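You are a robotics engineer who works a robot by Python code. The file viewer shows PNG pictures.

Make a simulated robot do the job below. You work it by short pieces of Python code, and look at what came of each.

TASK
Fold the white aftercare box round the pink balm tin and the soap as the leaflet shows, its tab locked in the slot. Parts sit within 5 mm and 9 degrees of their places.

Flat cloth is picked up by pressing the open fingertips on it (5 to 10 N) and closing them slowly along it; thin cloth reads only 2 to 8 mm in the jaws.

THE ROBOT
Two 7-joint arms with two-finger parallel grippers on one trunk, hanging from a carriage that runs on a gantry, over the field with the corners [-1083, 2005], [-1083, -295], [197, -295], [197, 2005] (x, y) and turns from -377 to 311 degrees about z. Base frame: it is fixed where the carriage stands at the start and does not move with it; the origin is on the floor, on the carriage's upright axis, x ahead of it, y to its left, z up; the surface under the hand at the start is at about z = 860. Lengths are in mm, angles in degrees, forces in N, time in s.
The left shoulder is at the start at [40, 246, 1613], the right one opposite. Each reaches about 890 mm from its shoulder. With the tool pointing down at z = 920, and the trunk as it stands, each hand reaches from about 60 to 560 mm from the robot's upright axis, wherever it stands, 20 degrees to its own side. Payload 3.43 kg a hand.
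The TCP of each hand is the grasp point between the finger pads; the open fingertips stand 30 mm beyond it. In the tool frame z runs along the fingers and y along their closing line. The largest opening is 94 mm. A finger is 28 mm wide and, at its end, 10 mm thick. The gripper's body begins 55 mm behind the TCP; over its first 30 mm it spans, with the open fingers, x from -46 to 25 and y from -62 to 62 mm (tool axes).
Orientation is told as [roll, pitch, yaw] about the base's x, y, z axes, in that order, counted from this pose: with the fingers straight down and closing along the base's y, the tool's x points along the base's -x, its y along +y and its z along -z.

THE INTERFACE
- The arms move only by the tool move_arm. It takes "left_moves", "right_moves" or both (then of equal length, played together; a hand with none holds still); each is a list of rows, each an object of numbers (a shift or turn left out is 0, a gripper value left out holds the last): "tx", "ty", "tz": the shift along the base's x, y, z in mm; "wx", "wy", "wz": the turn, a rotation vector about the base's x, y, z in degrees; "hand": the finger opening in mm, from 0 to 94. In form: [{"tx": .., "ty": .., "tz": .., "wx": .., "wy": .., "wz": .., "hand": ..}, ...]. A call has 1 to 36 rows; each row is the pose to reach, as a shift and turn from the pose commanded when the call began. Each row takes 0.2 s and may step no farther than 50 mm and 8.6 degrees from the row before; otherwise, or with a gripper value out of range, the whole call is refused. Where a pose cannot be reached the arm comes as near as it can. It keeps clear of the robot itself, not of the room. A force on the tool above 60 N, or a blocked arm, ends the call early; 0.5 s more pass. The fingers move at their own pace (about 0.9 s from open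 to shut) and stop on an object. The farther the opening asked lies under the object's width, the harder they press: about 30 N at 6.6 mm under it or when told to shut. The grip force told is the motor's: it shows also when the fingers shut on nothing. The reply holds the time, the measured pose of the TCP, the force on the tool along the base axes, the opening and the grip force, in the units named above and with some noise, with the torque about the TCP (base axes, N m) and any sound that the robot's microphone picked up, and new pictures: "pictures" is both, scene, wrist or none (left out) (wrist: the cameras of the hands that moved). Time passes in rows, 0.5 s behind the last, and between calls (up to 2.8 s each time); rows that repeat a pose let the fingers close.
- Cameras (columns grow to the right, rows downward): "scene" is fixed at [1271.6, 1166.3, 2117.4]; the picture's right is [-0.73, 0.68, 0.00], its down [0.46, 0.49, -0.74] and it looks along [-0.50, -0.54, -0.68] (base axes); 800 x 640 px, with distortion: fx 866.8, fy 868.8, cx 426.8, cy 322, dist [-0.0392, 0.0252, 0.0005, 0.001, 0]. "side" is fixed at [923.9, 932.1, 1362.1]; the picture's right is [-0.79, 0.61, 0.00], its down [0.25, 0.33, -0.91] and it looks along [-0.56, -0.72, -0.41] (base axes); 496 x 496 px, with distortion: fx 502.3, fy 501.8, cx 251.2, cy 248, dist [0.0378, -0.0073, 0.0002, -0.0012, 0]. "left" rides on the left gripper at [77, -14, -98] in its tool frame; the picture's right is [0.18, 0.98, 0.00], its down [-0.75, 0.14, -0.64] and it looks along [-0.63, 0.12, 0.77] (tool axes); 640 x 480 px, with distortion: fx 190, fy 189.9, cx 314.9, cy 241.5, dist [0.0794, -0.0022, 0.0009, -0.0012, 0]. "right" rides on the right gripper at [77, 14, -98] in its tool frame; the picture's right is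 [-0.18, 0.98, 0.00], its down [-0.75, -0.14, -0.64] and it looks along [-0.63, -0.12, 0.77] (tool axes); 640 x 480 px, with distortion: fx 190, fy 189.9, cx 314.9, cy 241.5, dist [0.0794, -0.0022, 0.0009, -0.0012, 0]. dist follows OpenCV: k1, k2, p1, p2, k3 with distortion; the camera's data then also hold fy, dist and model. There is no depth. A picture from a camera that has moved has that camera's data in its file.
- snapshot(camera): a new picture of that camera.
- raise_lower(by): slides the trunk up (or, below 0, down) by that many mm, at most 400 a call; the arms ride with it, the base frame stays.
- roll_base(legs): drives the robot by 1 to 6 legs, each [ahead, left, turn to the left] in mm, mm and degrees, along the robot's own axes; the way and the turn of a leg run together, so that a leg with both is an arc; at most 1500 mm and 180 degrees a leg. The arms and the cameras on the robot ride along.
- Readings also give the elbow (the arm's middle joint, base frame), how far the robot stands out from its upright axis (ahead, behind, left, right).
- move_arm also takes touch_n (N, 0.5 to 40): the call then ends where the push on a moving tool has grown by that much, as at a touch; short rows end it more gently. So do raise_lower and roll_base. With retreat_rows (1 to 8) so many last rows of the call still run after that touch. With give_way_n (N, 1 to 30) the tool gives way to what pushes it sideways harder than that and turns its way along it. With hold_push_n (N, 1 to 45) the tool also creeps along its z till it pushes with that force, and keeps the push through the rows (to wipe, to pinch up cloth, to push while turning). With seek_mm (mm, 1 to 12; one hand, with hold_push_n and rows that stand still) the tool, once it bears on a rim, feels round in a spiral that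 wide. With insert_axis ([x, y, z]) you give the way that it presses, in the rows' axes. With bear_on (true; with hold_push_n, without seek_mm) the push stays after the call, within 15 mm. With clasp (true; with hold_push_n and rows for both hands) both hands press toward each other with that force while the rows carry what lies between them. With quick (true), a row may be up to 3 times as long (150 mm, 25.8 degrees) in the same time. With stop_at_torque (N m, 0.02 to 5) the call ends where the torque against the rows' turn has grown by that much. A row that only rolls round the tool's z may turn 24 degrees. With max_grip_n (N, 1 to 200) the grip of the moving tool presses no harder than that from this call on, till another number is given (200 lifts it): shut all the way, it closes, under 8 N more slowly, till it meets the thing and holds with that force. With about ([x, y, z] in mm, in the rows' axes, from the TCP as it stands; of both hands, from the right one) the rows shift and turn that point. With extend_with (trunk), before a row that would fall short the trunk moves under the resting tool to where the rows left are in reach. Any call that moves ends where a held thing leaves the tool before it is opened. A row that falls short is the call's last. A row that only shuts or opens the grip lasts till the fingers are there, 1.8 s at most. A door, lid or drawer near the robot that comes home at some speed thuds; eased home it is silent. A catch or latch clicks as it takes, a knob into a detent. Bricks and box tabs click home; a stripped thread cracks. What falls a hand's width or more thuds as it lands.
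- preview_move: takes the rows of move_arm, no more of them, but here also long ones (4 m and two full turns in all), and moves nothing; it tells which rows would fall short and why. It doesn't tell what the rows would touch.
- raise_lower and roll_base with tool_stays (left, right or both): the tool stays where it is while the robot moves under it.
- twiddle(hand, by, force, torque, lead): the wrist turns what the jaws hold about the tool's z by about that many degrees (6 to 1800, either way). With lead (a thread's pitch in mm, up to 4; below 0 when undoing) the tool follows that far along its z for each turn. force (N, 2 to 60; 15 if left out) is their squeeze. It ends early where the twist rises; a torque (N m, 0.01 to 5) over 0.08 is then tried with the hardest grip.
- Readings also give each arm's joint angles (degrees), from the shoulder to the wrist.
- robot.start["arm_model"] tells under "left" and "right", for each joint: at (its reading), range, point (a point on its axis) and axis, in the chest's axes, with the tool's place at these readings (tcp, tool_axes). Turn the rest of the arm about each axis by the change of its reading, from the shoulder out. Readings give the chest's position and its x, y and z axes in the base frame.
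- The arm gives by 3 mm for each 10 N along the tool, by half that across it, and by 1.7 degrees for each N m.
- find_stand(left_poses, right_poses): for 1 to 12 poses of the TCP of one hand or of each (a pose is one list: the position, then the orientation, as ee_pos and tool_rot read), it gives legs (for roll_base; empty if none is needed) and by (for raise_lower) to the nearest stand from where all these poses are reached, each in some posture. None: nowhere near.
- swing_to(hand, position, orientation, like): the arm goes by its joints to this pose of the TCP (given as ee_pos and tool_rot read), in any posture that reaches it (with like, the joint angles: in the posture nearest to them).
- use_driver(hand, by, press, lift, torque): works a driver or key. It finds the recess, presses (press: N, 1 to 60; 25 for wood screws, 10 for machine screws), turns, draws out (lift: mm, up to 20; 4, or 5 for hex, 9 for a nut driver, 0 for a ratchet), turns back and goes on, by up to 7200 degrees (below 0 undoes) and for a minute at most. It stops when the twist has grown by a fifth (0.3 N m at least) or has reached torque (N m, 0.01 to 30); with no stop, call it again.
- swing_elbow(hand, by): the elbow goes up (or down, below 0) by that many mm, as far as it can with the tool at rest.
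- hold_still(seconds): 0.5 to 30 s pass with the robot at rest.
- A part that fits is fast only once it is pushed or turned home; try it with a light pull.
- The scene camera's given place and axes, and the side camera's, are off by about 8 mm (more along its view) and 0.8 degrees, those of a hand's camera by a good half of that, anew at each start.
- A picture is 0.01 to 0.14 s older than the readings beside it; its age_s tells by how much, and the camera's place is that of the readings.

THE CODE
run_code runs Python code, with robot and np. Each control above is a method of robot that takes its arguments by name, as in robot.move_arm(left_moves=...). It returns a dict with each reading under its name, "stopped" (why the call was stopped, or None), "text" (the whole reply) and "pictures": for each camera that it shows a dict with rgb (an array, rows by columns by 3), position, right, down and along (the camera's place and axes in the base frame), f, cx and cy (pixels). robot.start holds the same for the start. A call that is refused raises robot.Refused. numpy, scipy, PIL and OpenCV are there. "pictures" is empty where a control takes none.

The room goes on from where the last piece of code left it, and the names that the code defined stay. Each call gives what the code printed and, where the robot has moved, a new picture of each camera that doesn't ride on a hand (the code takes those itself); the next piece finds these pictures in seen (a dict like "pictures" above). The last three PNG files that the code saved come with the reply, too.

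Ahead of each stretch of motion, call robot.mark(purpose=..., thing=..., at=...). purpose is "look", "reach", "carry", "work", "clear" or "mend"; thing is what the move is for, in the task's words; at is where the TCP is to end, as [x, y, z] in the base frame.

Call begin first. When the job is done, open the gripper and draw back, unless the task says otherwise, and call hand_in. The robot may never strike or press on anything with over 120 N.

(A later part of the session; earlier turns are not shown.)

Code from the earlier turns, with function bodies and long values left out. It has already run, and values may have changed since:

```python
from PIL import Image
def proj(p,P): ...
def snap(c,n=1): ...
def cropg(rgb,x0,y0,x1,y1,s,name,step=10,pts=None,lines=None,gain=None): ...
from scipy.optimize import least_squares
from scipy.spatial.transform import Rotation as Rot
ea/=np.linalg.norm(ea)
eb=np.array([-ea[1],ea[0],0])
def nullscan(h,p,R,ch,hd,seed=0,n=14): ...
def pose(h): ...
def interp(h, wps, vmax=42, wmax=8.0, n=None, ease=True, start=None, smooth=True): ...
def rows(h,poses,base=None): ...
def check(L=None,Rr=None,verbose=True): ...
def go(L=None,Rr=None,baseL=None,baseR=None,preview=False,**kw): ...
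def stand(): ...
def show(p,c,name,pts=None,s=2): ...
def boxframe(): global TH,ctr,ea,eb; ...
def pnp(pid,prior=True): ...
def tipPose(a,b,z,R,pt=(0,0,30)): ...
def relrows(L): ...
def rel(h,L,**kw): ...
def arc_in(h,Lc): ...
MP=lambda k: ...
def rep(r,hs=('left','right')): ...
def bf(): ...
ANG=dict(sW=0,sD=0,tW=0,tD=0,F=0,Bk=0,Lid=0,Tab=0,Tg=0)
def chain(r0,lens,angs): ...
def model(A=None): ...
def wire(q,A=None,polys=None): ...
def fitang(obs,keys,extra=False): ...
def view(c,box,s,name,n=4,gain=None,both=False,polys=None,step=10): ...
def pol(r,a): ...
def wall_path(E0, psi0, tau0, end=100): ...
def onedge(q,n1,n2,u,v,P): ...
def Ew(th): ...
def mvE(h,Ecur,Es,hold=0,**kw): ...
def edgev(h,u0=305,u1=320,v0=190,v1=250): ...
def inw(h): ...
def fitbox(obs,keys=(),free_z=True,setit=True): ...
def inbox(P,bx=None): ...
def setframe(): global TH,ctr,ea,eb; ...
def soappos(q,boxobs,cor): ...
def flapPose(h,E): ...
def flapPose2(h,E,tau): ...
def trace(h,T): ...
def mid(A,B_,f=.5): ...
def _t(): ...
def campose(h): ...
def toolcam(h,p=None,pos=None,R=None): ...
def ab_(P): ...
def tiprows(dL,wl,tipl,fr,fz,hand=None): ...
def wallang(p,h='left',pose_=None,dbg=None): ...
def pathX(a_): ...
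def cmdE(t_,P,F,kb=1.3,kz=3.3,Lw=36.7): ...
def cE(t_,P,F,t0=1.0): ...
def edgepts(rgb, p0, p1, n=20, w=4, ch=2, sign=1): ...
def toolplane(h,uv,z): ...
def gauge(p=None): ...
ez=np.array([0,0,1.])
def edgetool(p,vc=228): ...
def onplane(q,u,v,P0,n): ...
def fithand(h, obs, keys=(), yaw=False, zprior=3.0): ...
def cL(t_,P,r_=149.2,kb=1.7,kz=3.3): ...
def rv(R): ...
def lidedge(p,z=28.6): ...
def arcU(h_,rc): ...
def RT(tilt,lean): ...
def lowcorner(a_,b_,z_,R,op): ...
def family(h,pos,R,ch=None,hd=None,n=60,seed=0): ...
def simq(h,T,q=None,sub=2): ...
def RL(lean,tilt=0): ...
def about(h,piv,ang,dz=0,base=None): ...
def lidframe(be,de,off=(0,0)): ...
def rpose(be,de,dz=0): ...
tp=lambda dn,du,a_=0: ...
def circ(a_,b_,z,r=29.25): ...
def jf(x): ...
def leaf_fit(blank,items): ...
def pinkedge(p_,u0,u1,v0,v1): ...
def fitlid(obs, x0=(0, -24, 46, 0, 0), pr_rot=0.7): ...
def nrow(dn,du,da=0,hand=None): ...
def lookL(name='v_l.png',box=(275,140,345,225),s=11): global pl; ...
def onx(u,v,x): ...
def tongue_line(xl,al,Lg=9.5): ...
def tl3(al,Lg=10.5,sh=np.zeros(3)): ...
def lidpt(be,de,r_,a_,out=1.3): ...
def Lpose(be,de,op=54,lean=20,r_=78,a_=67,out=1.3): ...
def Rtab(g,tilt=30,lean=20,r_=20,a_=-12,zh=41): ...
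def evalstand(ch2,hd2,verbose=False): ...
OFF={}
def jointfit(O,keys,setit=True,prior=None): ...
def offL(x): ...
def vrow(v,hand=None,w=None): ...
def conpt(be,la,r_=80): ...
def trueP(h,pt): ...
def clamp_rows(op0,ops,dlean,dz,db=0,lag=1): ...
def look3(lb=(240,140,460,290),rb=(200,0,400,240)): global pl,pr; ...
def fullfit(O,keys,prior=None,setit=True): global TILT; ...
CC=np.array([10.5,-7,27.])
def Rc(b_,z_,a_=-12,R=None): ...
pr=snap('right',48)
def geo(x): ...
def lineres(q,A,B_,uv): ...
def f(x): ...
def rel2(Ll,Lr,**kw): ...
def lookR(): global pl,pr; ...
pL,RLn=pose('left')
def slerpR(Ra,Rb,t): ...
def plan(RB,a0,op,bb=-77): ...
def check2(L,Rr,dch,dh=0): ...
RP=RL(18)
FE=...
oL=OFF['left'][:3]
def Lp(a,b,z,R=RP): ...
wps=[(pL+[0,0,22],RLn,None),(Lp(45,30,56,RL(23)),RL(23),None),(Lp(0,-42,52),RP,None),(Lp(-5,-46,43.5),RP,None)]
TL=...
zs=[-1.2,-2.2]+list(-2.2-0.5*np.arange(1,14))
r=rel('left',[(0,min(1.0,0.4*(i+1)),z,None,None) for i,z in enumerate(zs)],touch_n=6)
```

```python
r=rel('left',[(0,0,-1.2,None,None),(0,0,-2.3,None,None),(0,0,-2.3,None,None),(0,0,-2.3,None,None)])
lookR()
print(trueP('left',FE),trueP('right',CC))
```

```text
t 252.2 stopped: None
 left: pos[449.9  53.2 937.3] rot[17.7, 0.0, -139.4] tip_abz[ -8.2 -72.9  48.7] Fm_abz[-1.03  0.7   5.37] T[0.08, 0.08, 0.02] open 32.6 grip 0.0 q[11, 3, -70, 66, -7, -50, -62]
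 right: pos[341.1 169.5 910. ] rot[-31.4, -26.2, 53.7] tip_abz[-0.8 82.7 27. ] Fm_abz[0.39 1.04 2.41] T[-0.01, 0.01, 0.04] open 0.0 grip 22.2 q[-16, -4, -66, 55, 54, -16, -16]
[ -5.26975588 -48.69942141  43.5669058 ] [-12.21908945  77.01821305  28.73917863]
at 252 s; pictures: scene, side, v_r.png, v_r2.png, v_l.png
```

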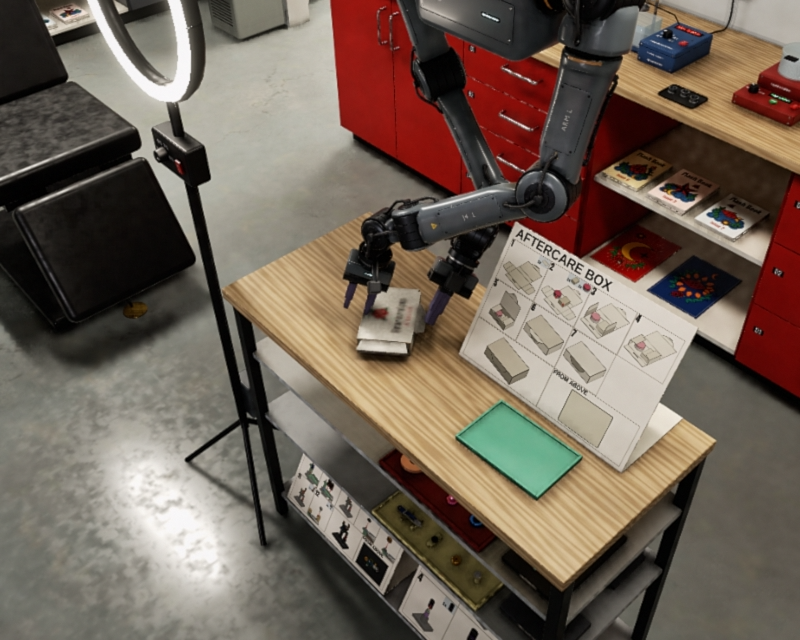

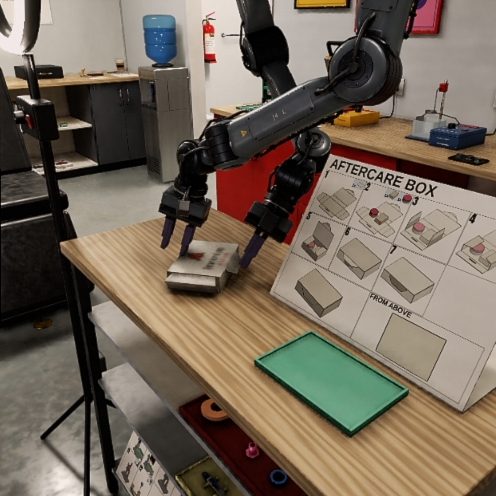

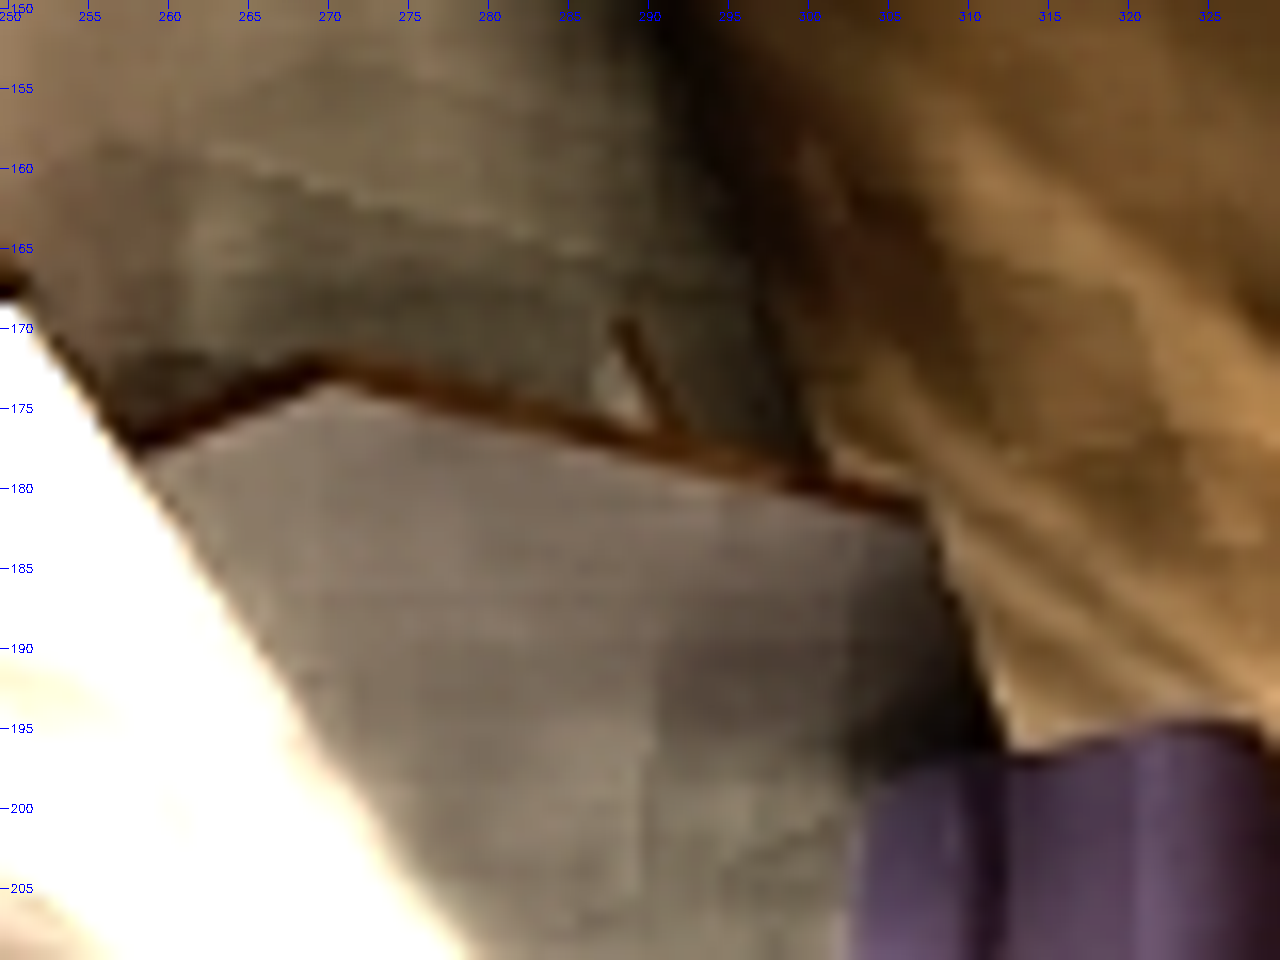

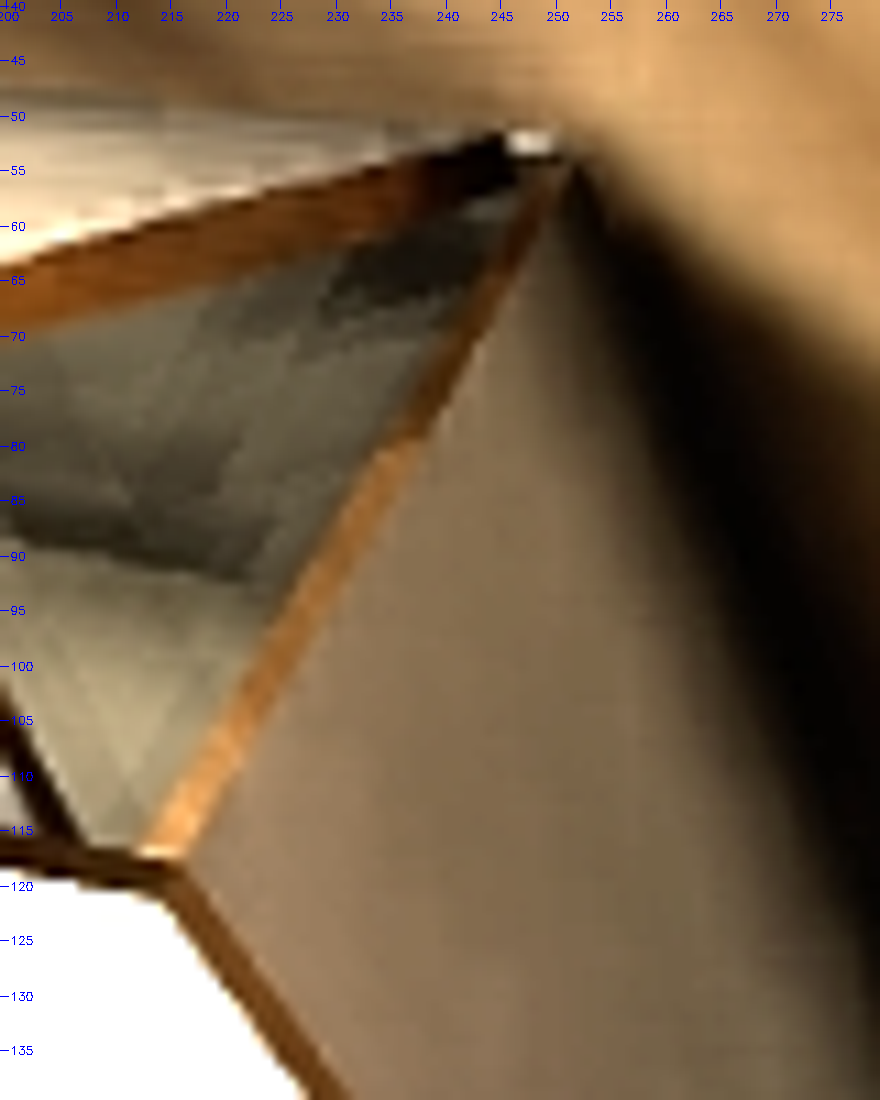

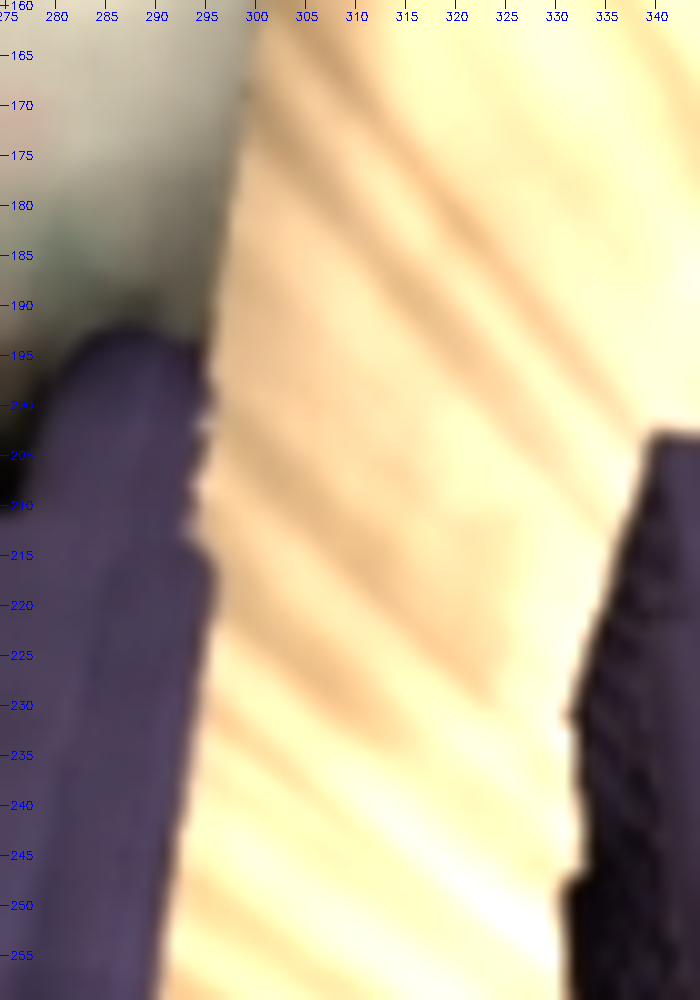

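```python
robot.mark(purpose='work',thing='fold the tab down towards the slot',at=(pose('right')[0]-4.2*eb-2.2*ez).round().tolist())
Ll=[(0,0,-1.0,None,None),(0,0,-1.8,None,None)]
Lr=[(0,-0.3,-0.2,None,None),(0,-1.2,-0.8,None,None),(0,-2.4,-1.5,None,None),(0,-3.5,-2.0,None,None),(0,-4.2,-2.2,None,None),(0,-4.2,-2.2,None,None)]
r=rel2(Ll,Lr)
def lookR2():
    global pr
    pr=snap('right',32)
    Image.fromarray(cropg(pr['rgb'],250,150,330,210,16,None,step=5,gain=(0,110))).save('v_r.png')
    Image.fromarray(cropg(pr['rgb'],200,40,280,140,11,None,step=5,gain=(0,130))).save('v_r2.png')
    view('side',(205,235,255,300),16,'v_side.png',n=32,step=5,both=True,gain=(0,150))
lookR2()
print(trueP('left',FE),trueP('right',CC))
```

```text
t 253.5 stopped: None
 left: pos[449.8  53.2 935.6] rot[17.9, 0.1, -139.4] tip_abz[ -8.2 -72.9  47.1] F_abz[ 0.51 -1.09  9.7 ] T[0.11, 0.1, -0.03] open 31.9 grip 0.1 q[11, 3, -70, 66, -7, -49, -62]
 right: pos[344.  167.3 907.8] rot[-31.3, -26.2, 53.6] tip_abz[-0.  79.1 24.8] F_abz[0.86 2.55 0.9 ] T[0.02, 0.06, 0.05] open 0.0 grip 22.6 q[-16, -3, -66, 55, 54, -16, -16]
[ -5.28240031 -48.75970475  41.81788702] [-11.47126107  73.49159227  26.50810433]
at 254 s; pictures: scene, side, v_r.png, v_r2.png, v_side.png
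```

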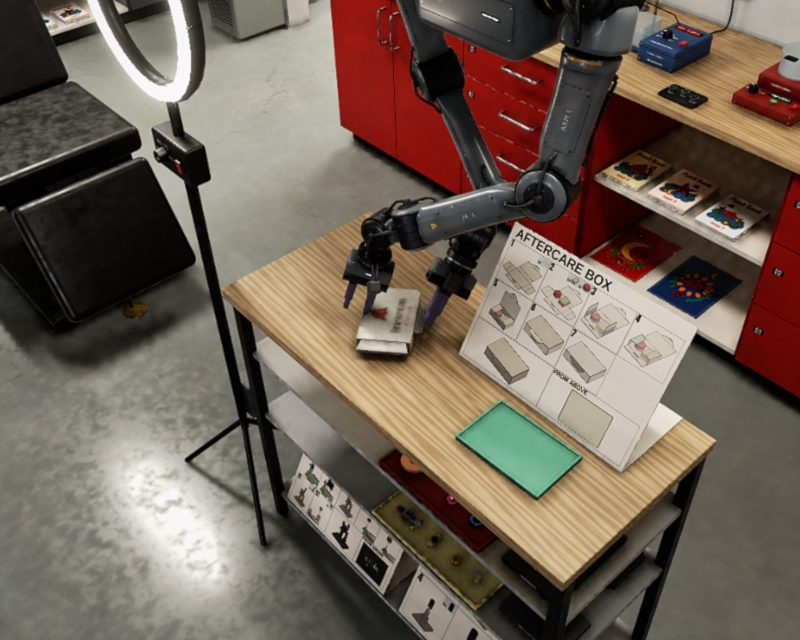

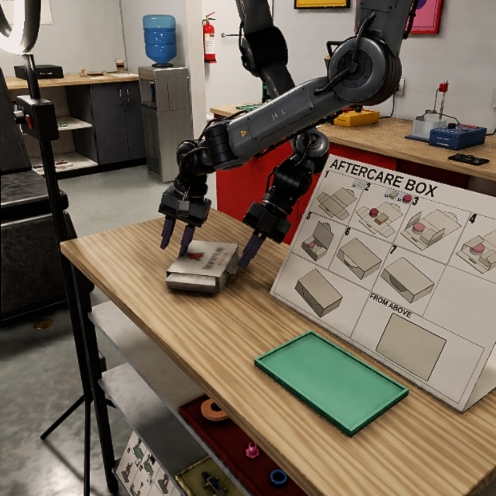

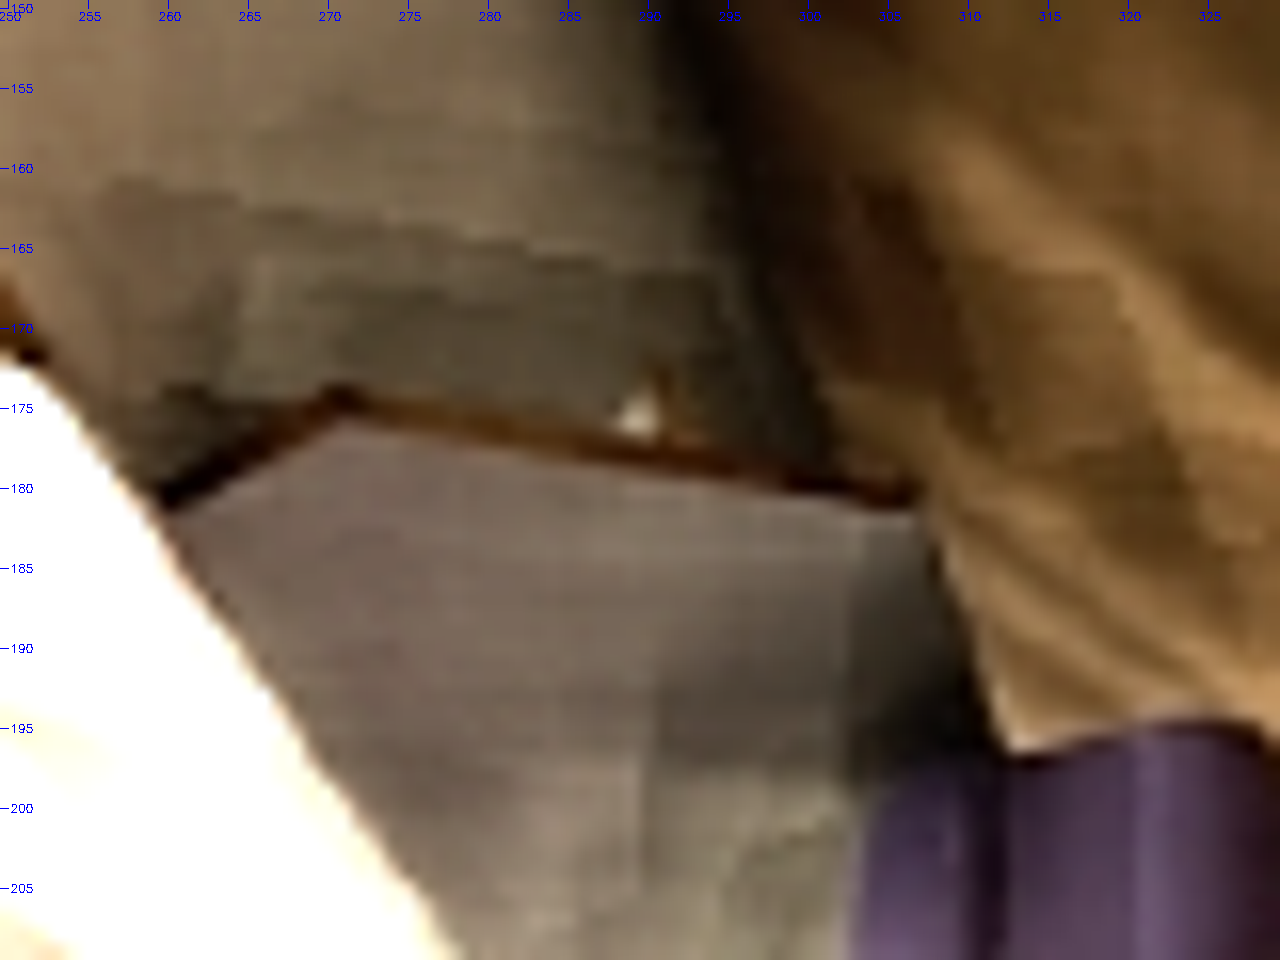

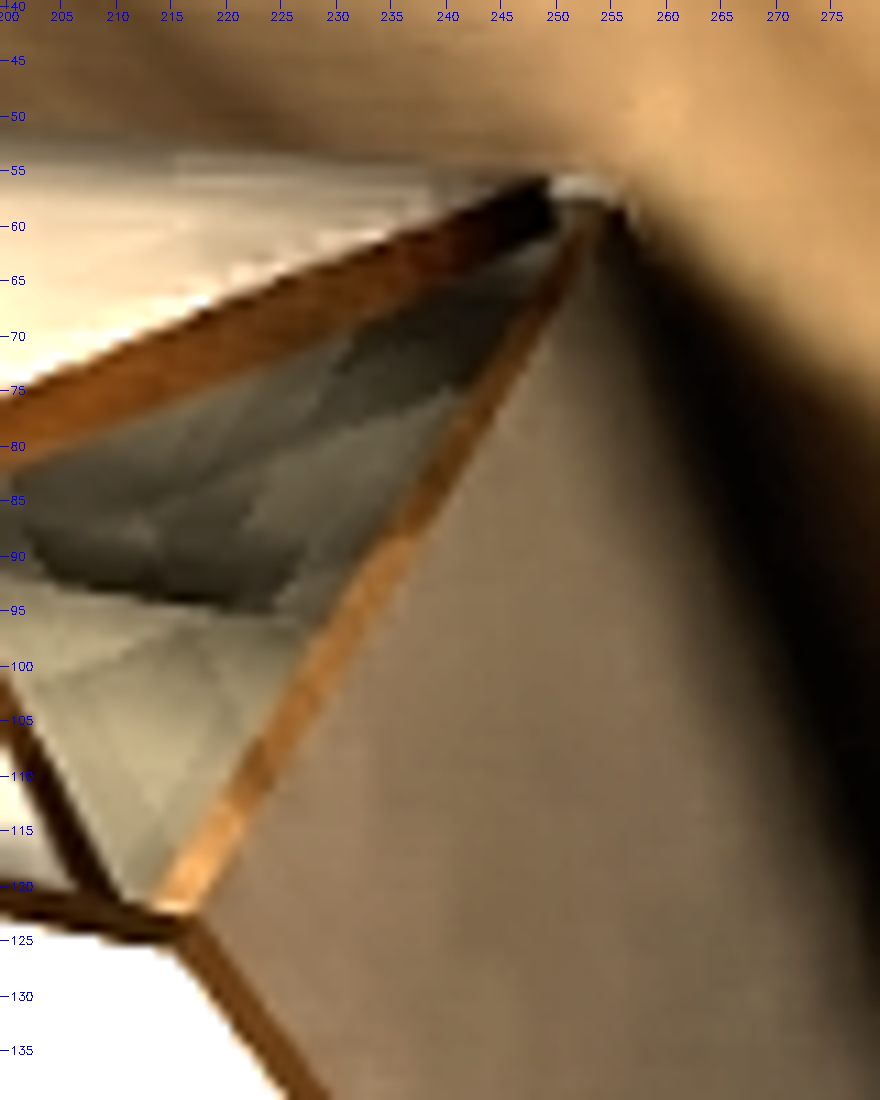

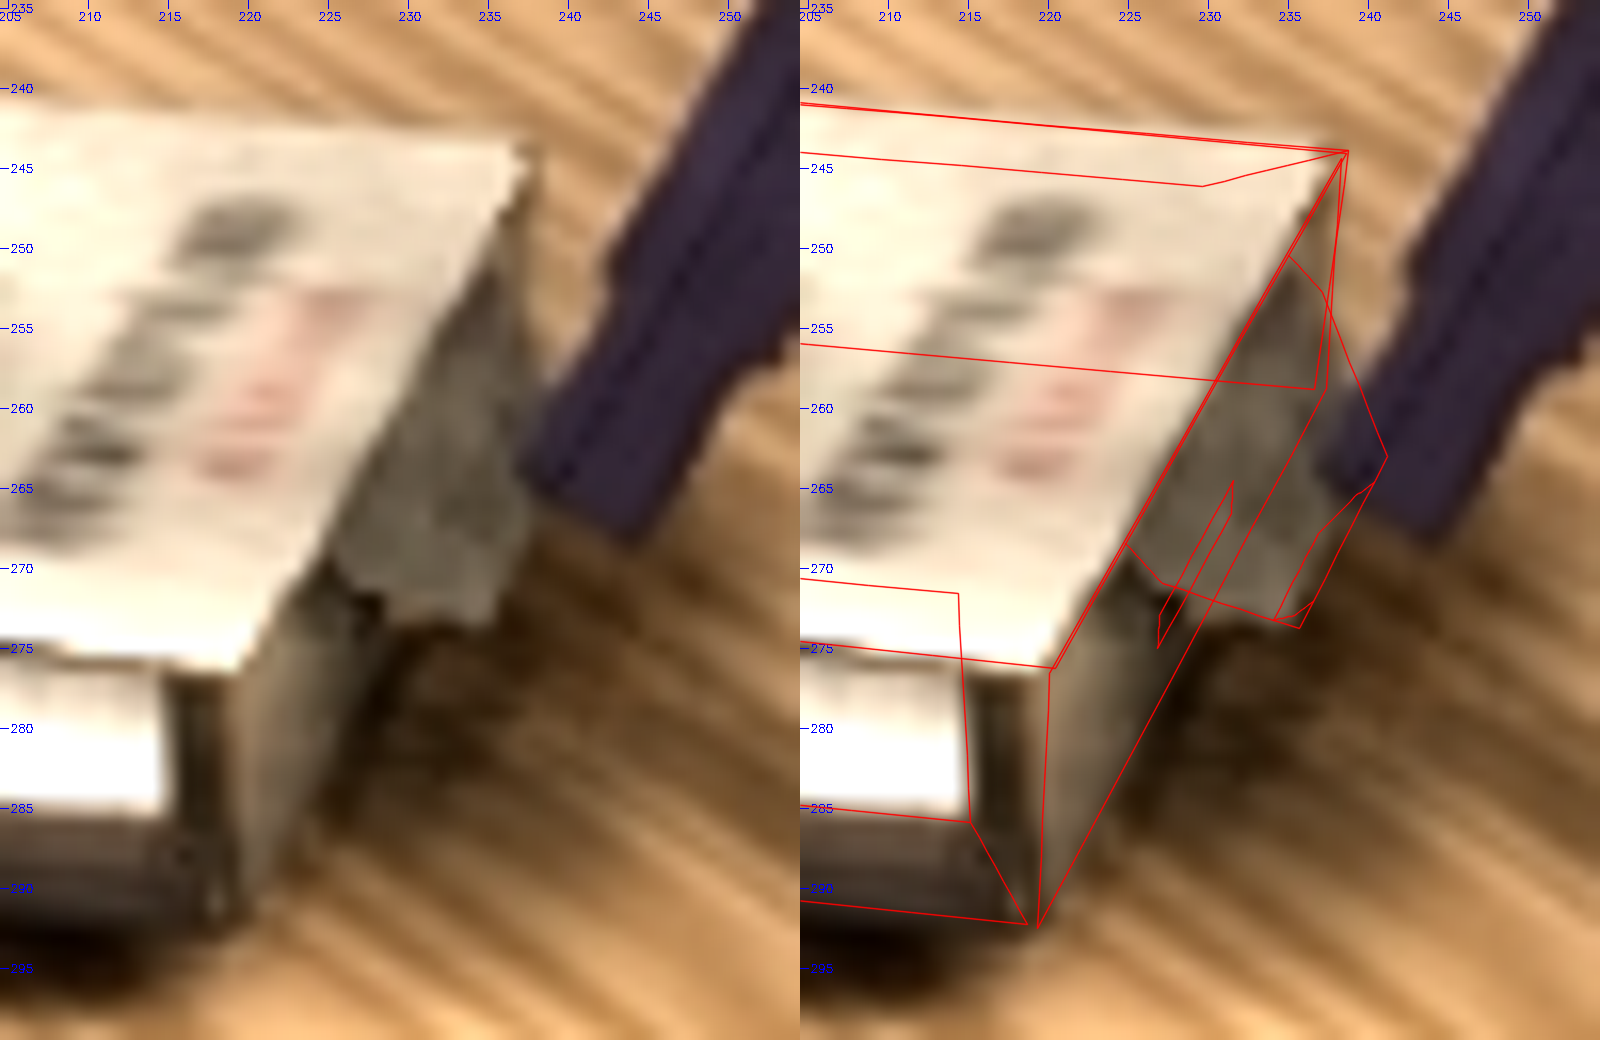

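```python
def profile(picks,verbose=True):
    # free points in planes a=const, camera shift from the static corner f0S
    pos,R=pose('right'); o=OFF['right']
    Rc_=Rot.from_rotvec(np.radians(o[3:])).as_matrix()@R
    def ray(q,u,v):
        s=least_squares(lambda x:proj(q,q['position']+100*(q['along']+x[0]*q['right']+x[1]*q['down']))-[u,v],[0,0]).x
        return q['along']+s[0]*q['right']+s[1]*q['down']
    q=toolcam('right',None,pos+o[0]*ea+o[1]*eb+o[2]*ez,Rc_)
    out={}
    for n,(u,v,a) in picks.items():
        d=ray(q,u,v); c=inbox(q['position']); t=(a-c[0])/(d@ea); out[n]=(inbox(q['position']+t*d)+[0,0,1.3])[1:]
    if verbose: print('cam',(inbox(q['position'])+[0,0,1.3]).round(1),{n:v.round(1).tolist() for n,v in out.items()})
    return out,q
pk=dict(f0S=(254.5,58,-80),f1S=(215,122,-80),b2S=(215.8,124,-80),tb0S=(259.3,180.7,-45),tb1S=(270.5,174.7,-45),tb2S=(306.7,180.7,-26),sl=(290.5,173,-20.4))
o_,q=profile(pk)
O={'side':[('b2T',219.3,276.3),('tb2T',234.6,273.3),('b2S',237.5,243.7),('f0T',219.5,292.5)],
'right':[('f0S',254.5,58),('f1S',215,122),('b2S',215.8,124),('tb0S',259.3,180.7),('tb1S',270.5,174.7),('tb2S',306.7,180.7),('slloS',290.5,173)]}
sv=(dict(ANG),{k:v.copy() for k,v in OFF.items()})
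P=fullfit(O,['F','Bk','Lid','Tab'],setit=False)
print({n:(proj(q,model()[n])).round(1).tolist() for n in('slloS','slhiS','tg0S','tg1S','tg2S')})
```

```text
cam [-128.3  128.5   86.4] {'f0S': [53.1, 0.2], 'f1S': [54.2, 37.7], 'b2S': [55.2, 38.6], 'tb0S': [55.5, 37.5], 'tb1S': [60.3, 32.0], 'tb2S': [72.6, 17.6], 'sl': [54.8, 10.6]}
{'F': (89.0, 1.3), 'Bk': (89.7, 1.2), 'Lid': (91.0, 1.2), 'Tab': (48.9, 1.8)} box a,b,yaw,z,rot_a,rot_b [0.9 0.  0.2 0.6 0.4 0.2]
corner lift {'f0S': np.float64(1.2), 'f0T': np.float64(0.7), 'b0S': np.float64(0.5), 'b0T': np.float64(-0.0)}
right offset [ 0.7  1.2  2.5 -0.1  0.2 -0. ]
res [] rms 0.55
in base frame: {'f1T': [55.2, 38.0], 'b2T': [56.0, 38.4], 'b1T': [-55.0, 39.8], 'tb2T': [73.5, 17.8], 'tg2T': [66.6, 12.0]}
{'slloS': [290.4, 173.0], 'slhiS': [287.7, 178.5], 'tg0S': [310.3, 188.6], 'tg1S': [308.2, 185.2], 'tg2S': [306.5, 184.4]}
at 254 s; pictures: none, as the robot has not moved
```

```python
r=rel('right',[(0,-0.8,-0.2,None,None),(0,-2.0,-0.4,None,None),(0,-3.3,-0.5,None,None),(0,-4.3,-0.4,None,None),(0,-4.3,-0.4,None,None),(0,-4.3,-0.4,None,None)])
lookR2()
print(trueP('left',FE),trueP('right',CC))
```

```text
t 254.8 stopped: None
 left: pos[450.2  52.8 935.8] rot[18.0, 0.1, -139.4] tip_abz[ -8.2 -73.6  47.3] Fm_abz[ 0.62 -2.55  9.62] T[0.09, 0.03, -0.04] open 31.6 grip 0.1 q[11, 3, -70, 66, -7, -49, -62]
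 right: pos[346.  163.9 906.6] rot[-31.1, -26.2, 53.6] tip_abz[-0.7 75.3 23.6] Fm_abz[-0.65  3.17 -0.33] T[0.1, 0.09, -0.04] open 0.0 grip 22.7 q[-16, -3, -66, 55, 53, -17, -16]
[ -5.23788697 -49.38650901  41.99359347] [-10.99749639  69.50443988  26.8712361 ]
at 255 s; pictures: scene, side, v_r.png, v_r2.png, v_side.png
```

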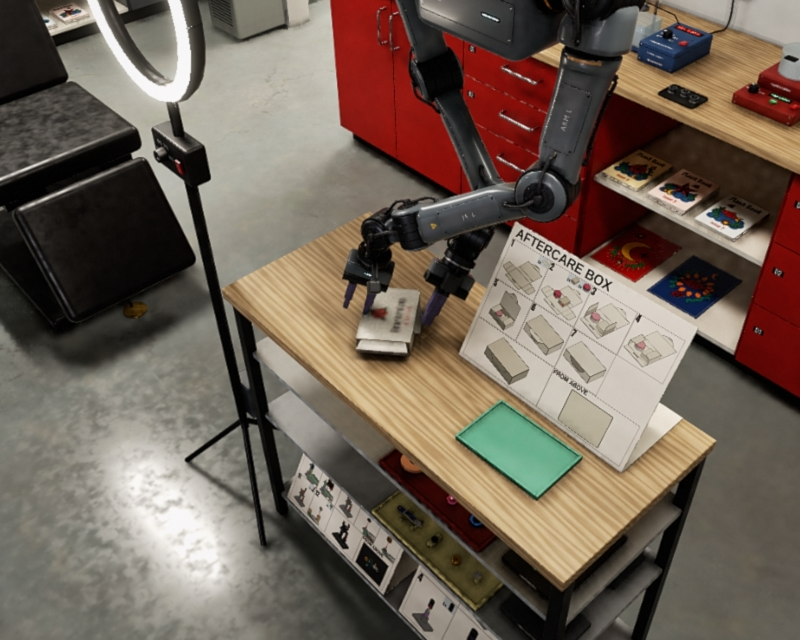

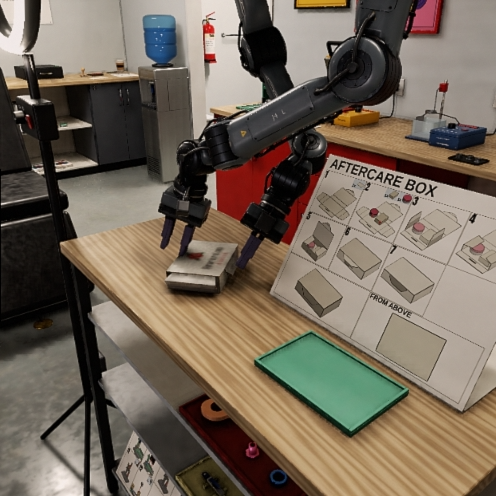

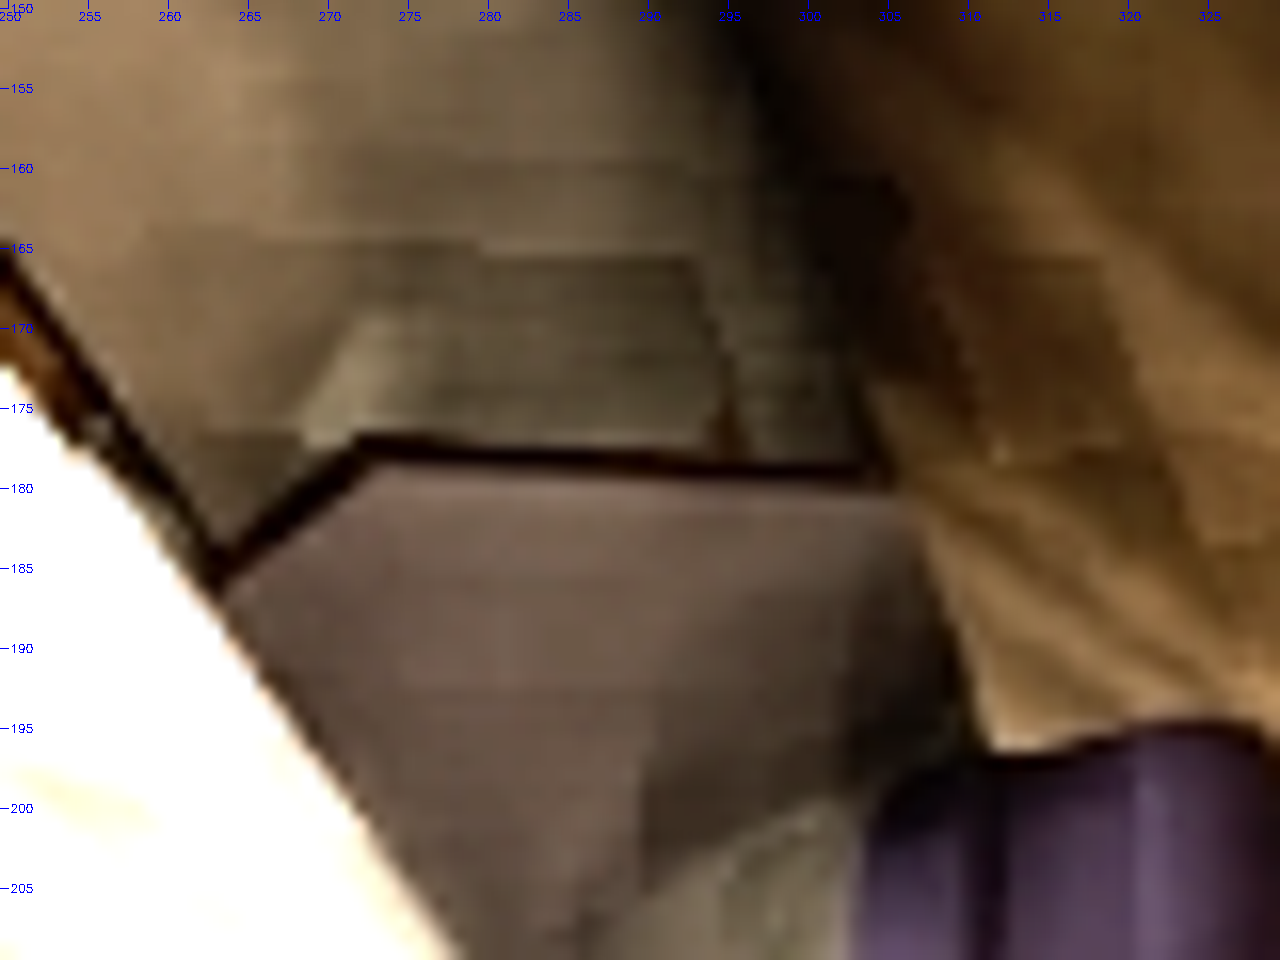

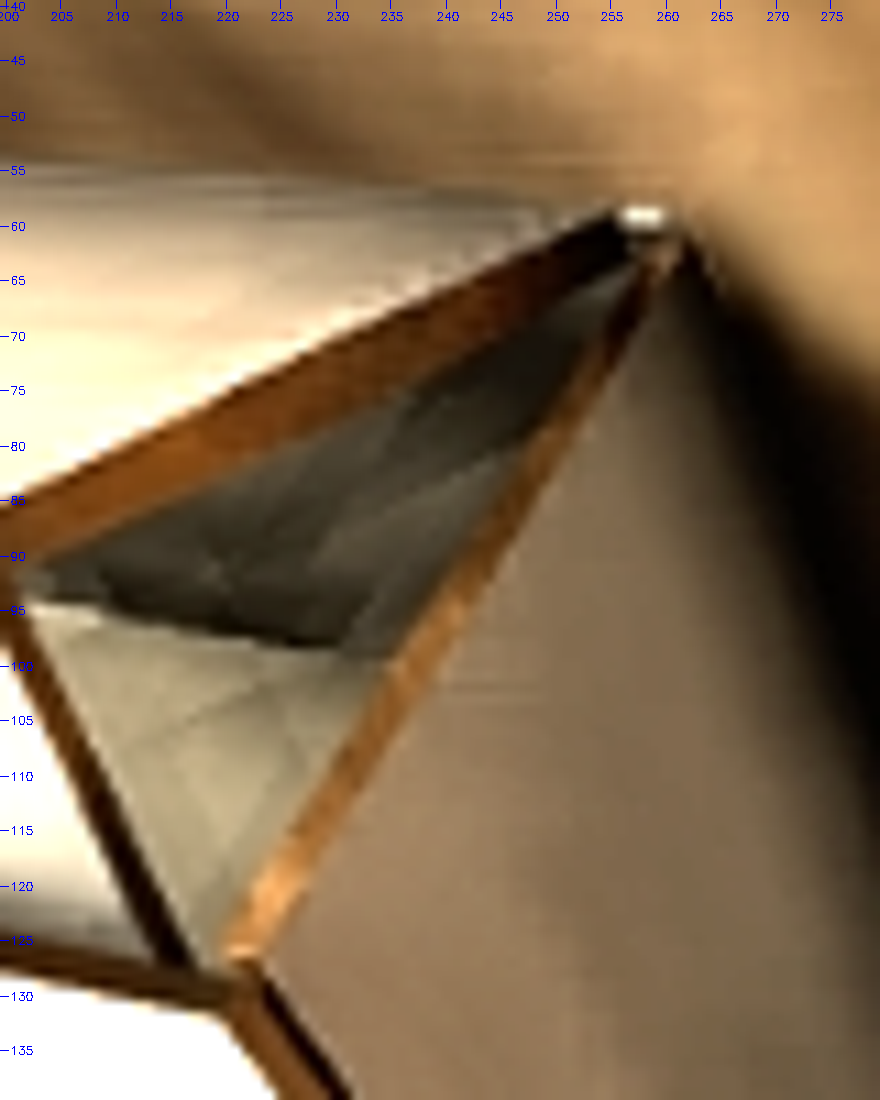

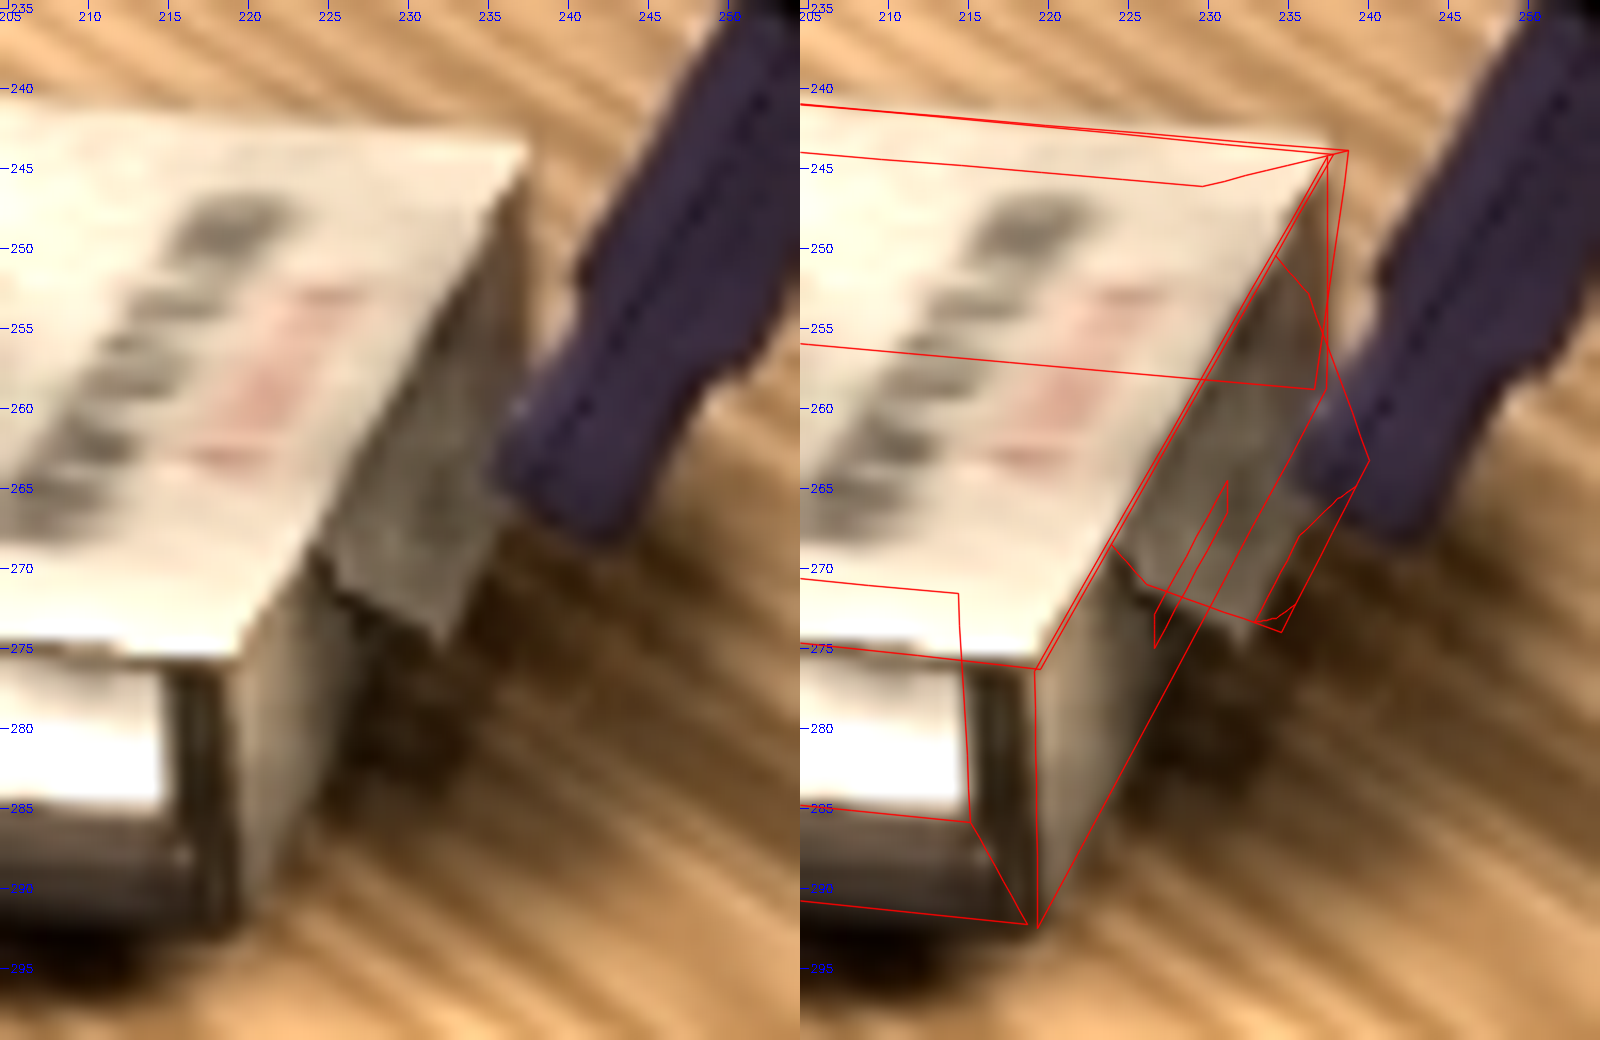

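```python
pk=dict(f0S=(260,61.5,-80),f1S=(221.3,126.3,-80),b2S=(220.7,130.3,-80),tb0S=(262.8,185.7,-45),tb1S=(272.5,177.5,-45),tb2S=(305.5,179.5,-26),sl=(294.5,175,-20.4))
o_,q=profile(pk)
d=o_['tb2S']-o_['b2S']; print('alpha',np.degrees(np.arctan2(-d[1],d[0])),np.linalg.norm(d))
Image.fromarray(cropg(pr['rgb'],130,30,340,230,6,None,step=10,gain=(0,170))).save('v_r.png')
Image.fromarray(cropg(pr['rgb'],205,115,240,145,30,None,step=2,gain=(0,150))).save('v_r2.png')
view('scene',(350,275,450,365),11,'v_sc.png',n=16,step=5)
```

```text
cam [-128.   124.5   86.3] {'f0S': [54.2, 3.0], 'f1S': [54.9, 39.4], 'b2S': [55.8, 41.3], 'tb0S': [55.6, 40.3], 'tb1S': [58.8, 33.8], 'tb2S': [67.8, 17.5], 'sl': [55.0, 12.1]}
alpha 63.260469796198784 26.63838146292482
at 255 s; pictures: v_r.png, v_r2.png, v_sc.png
```

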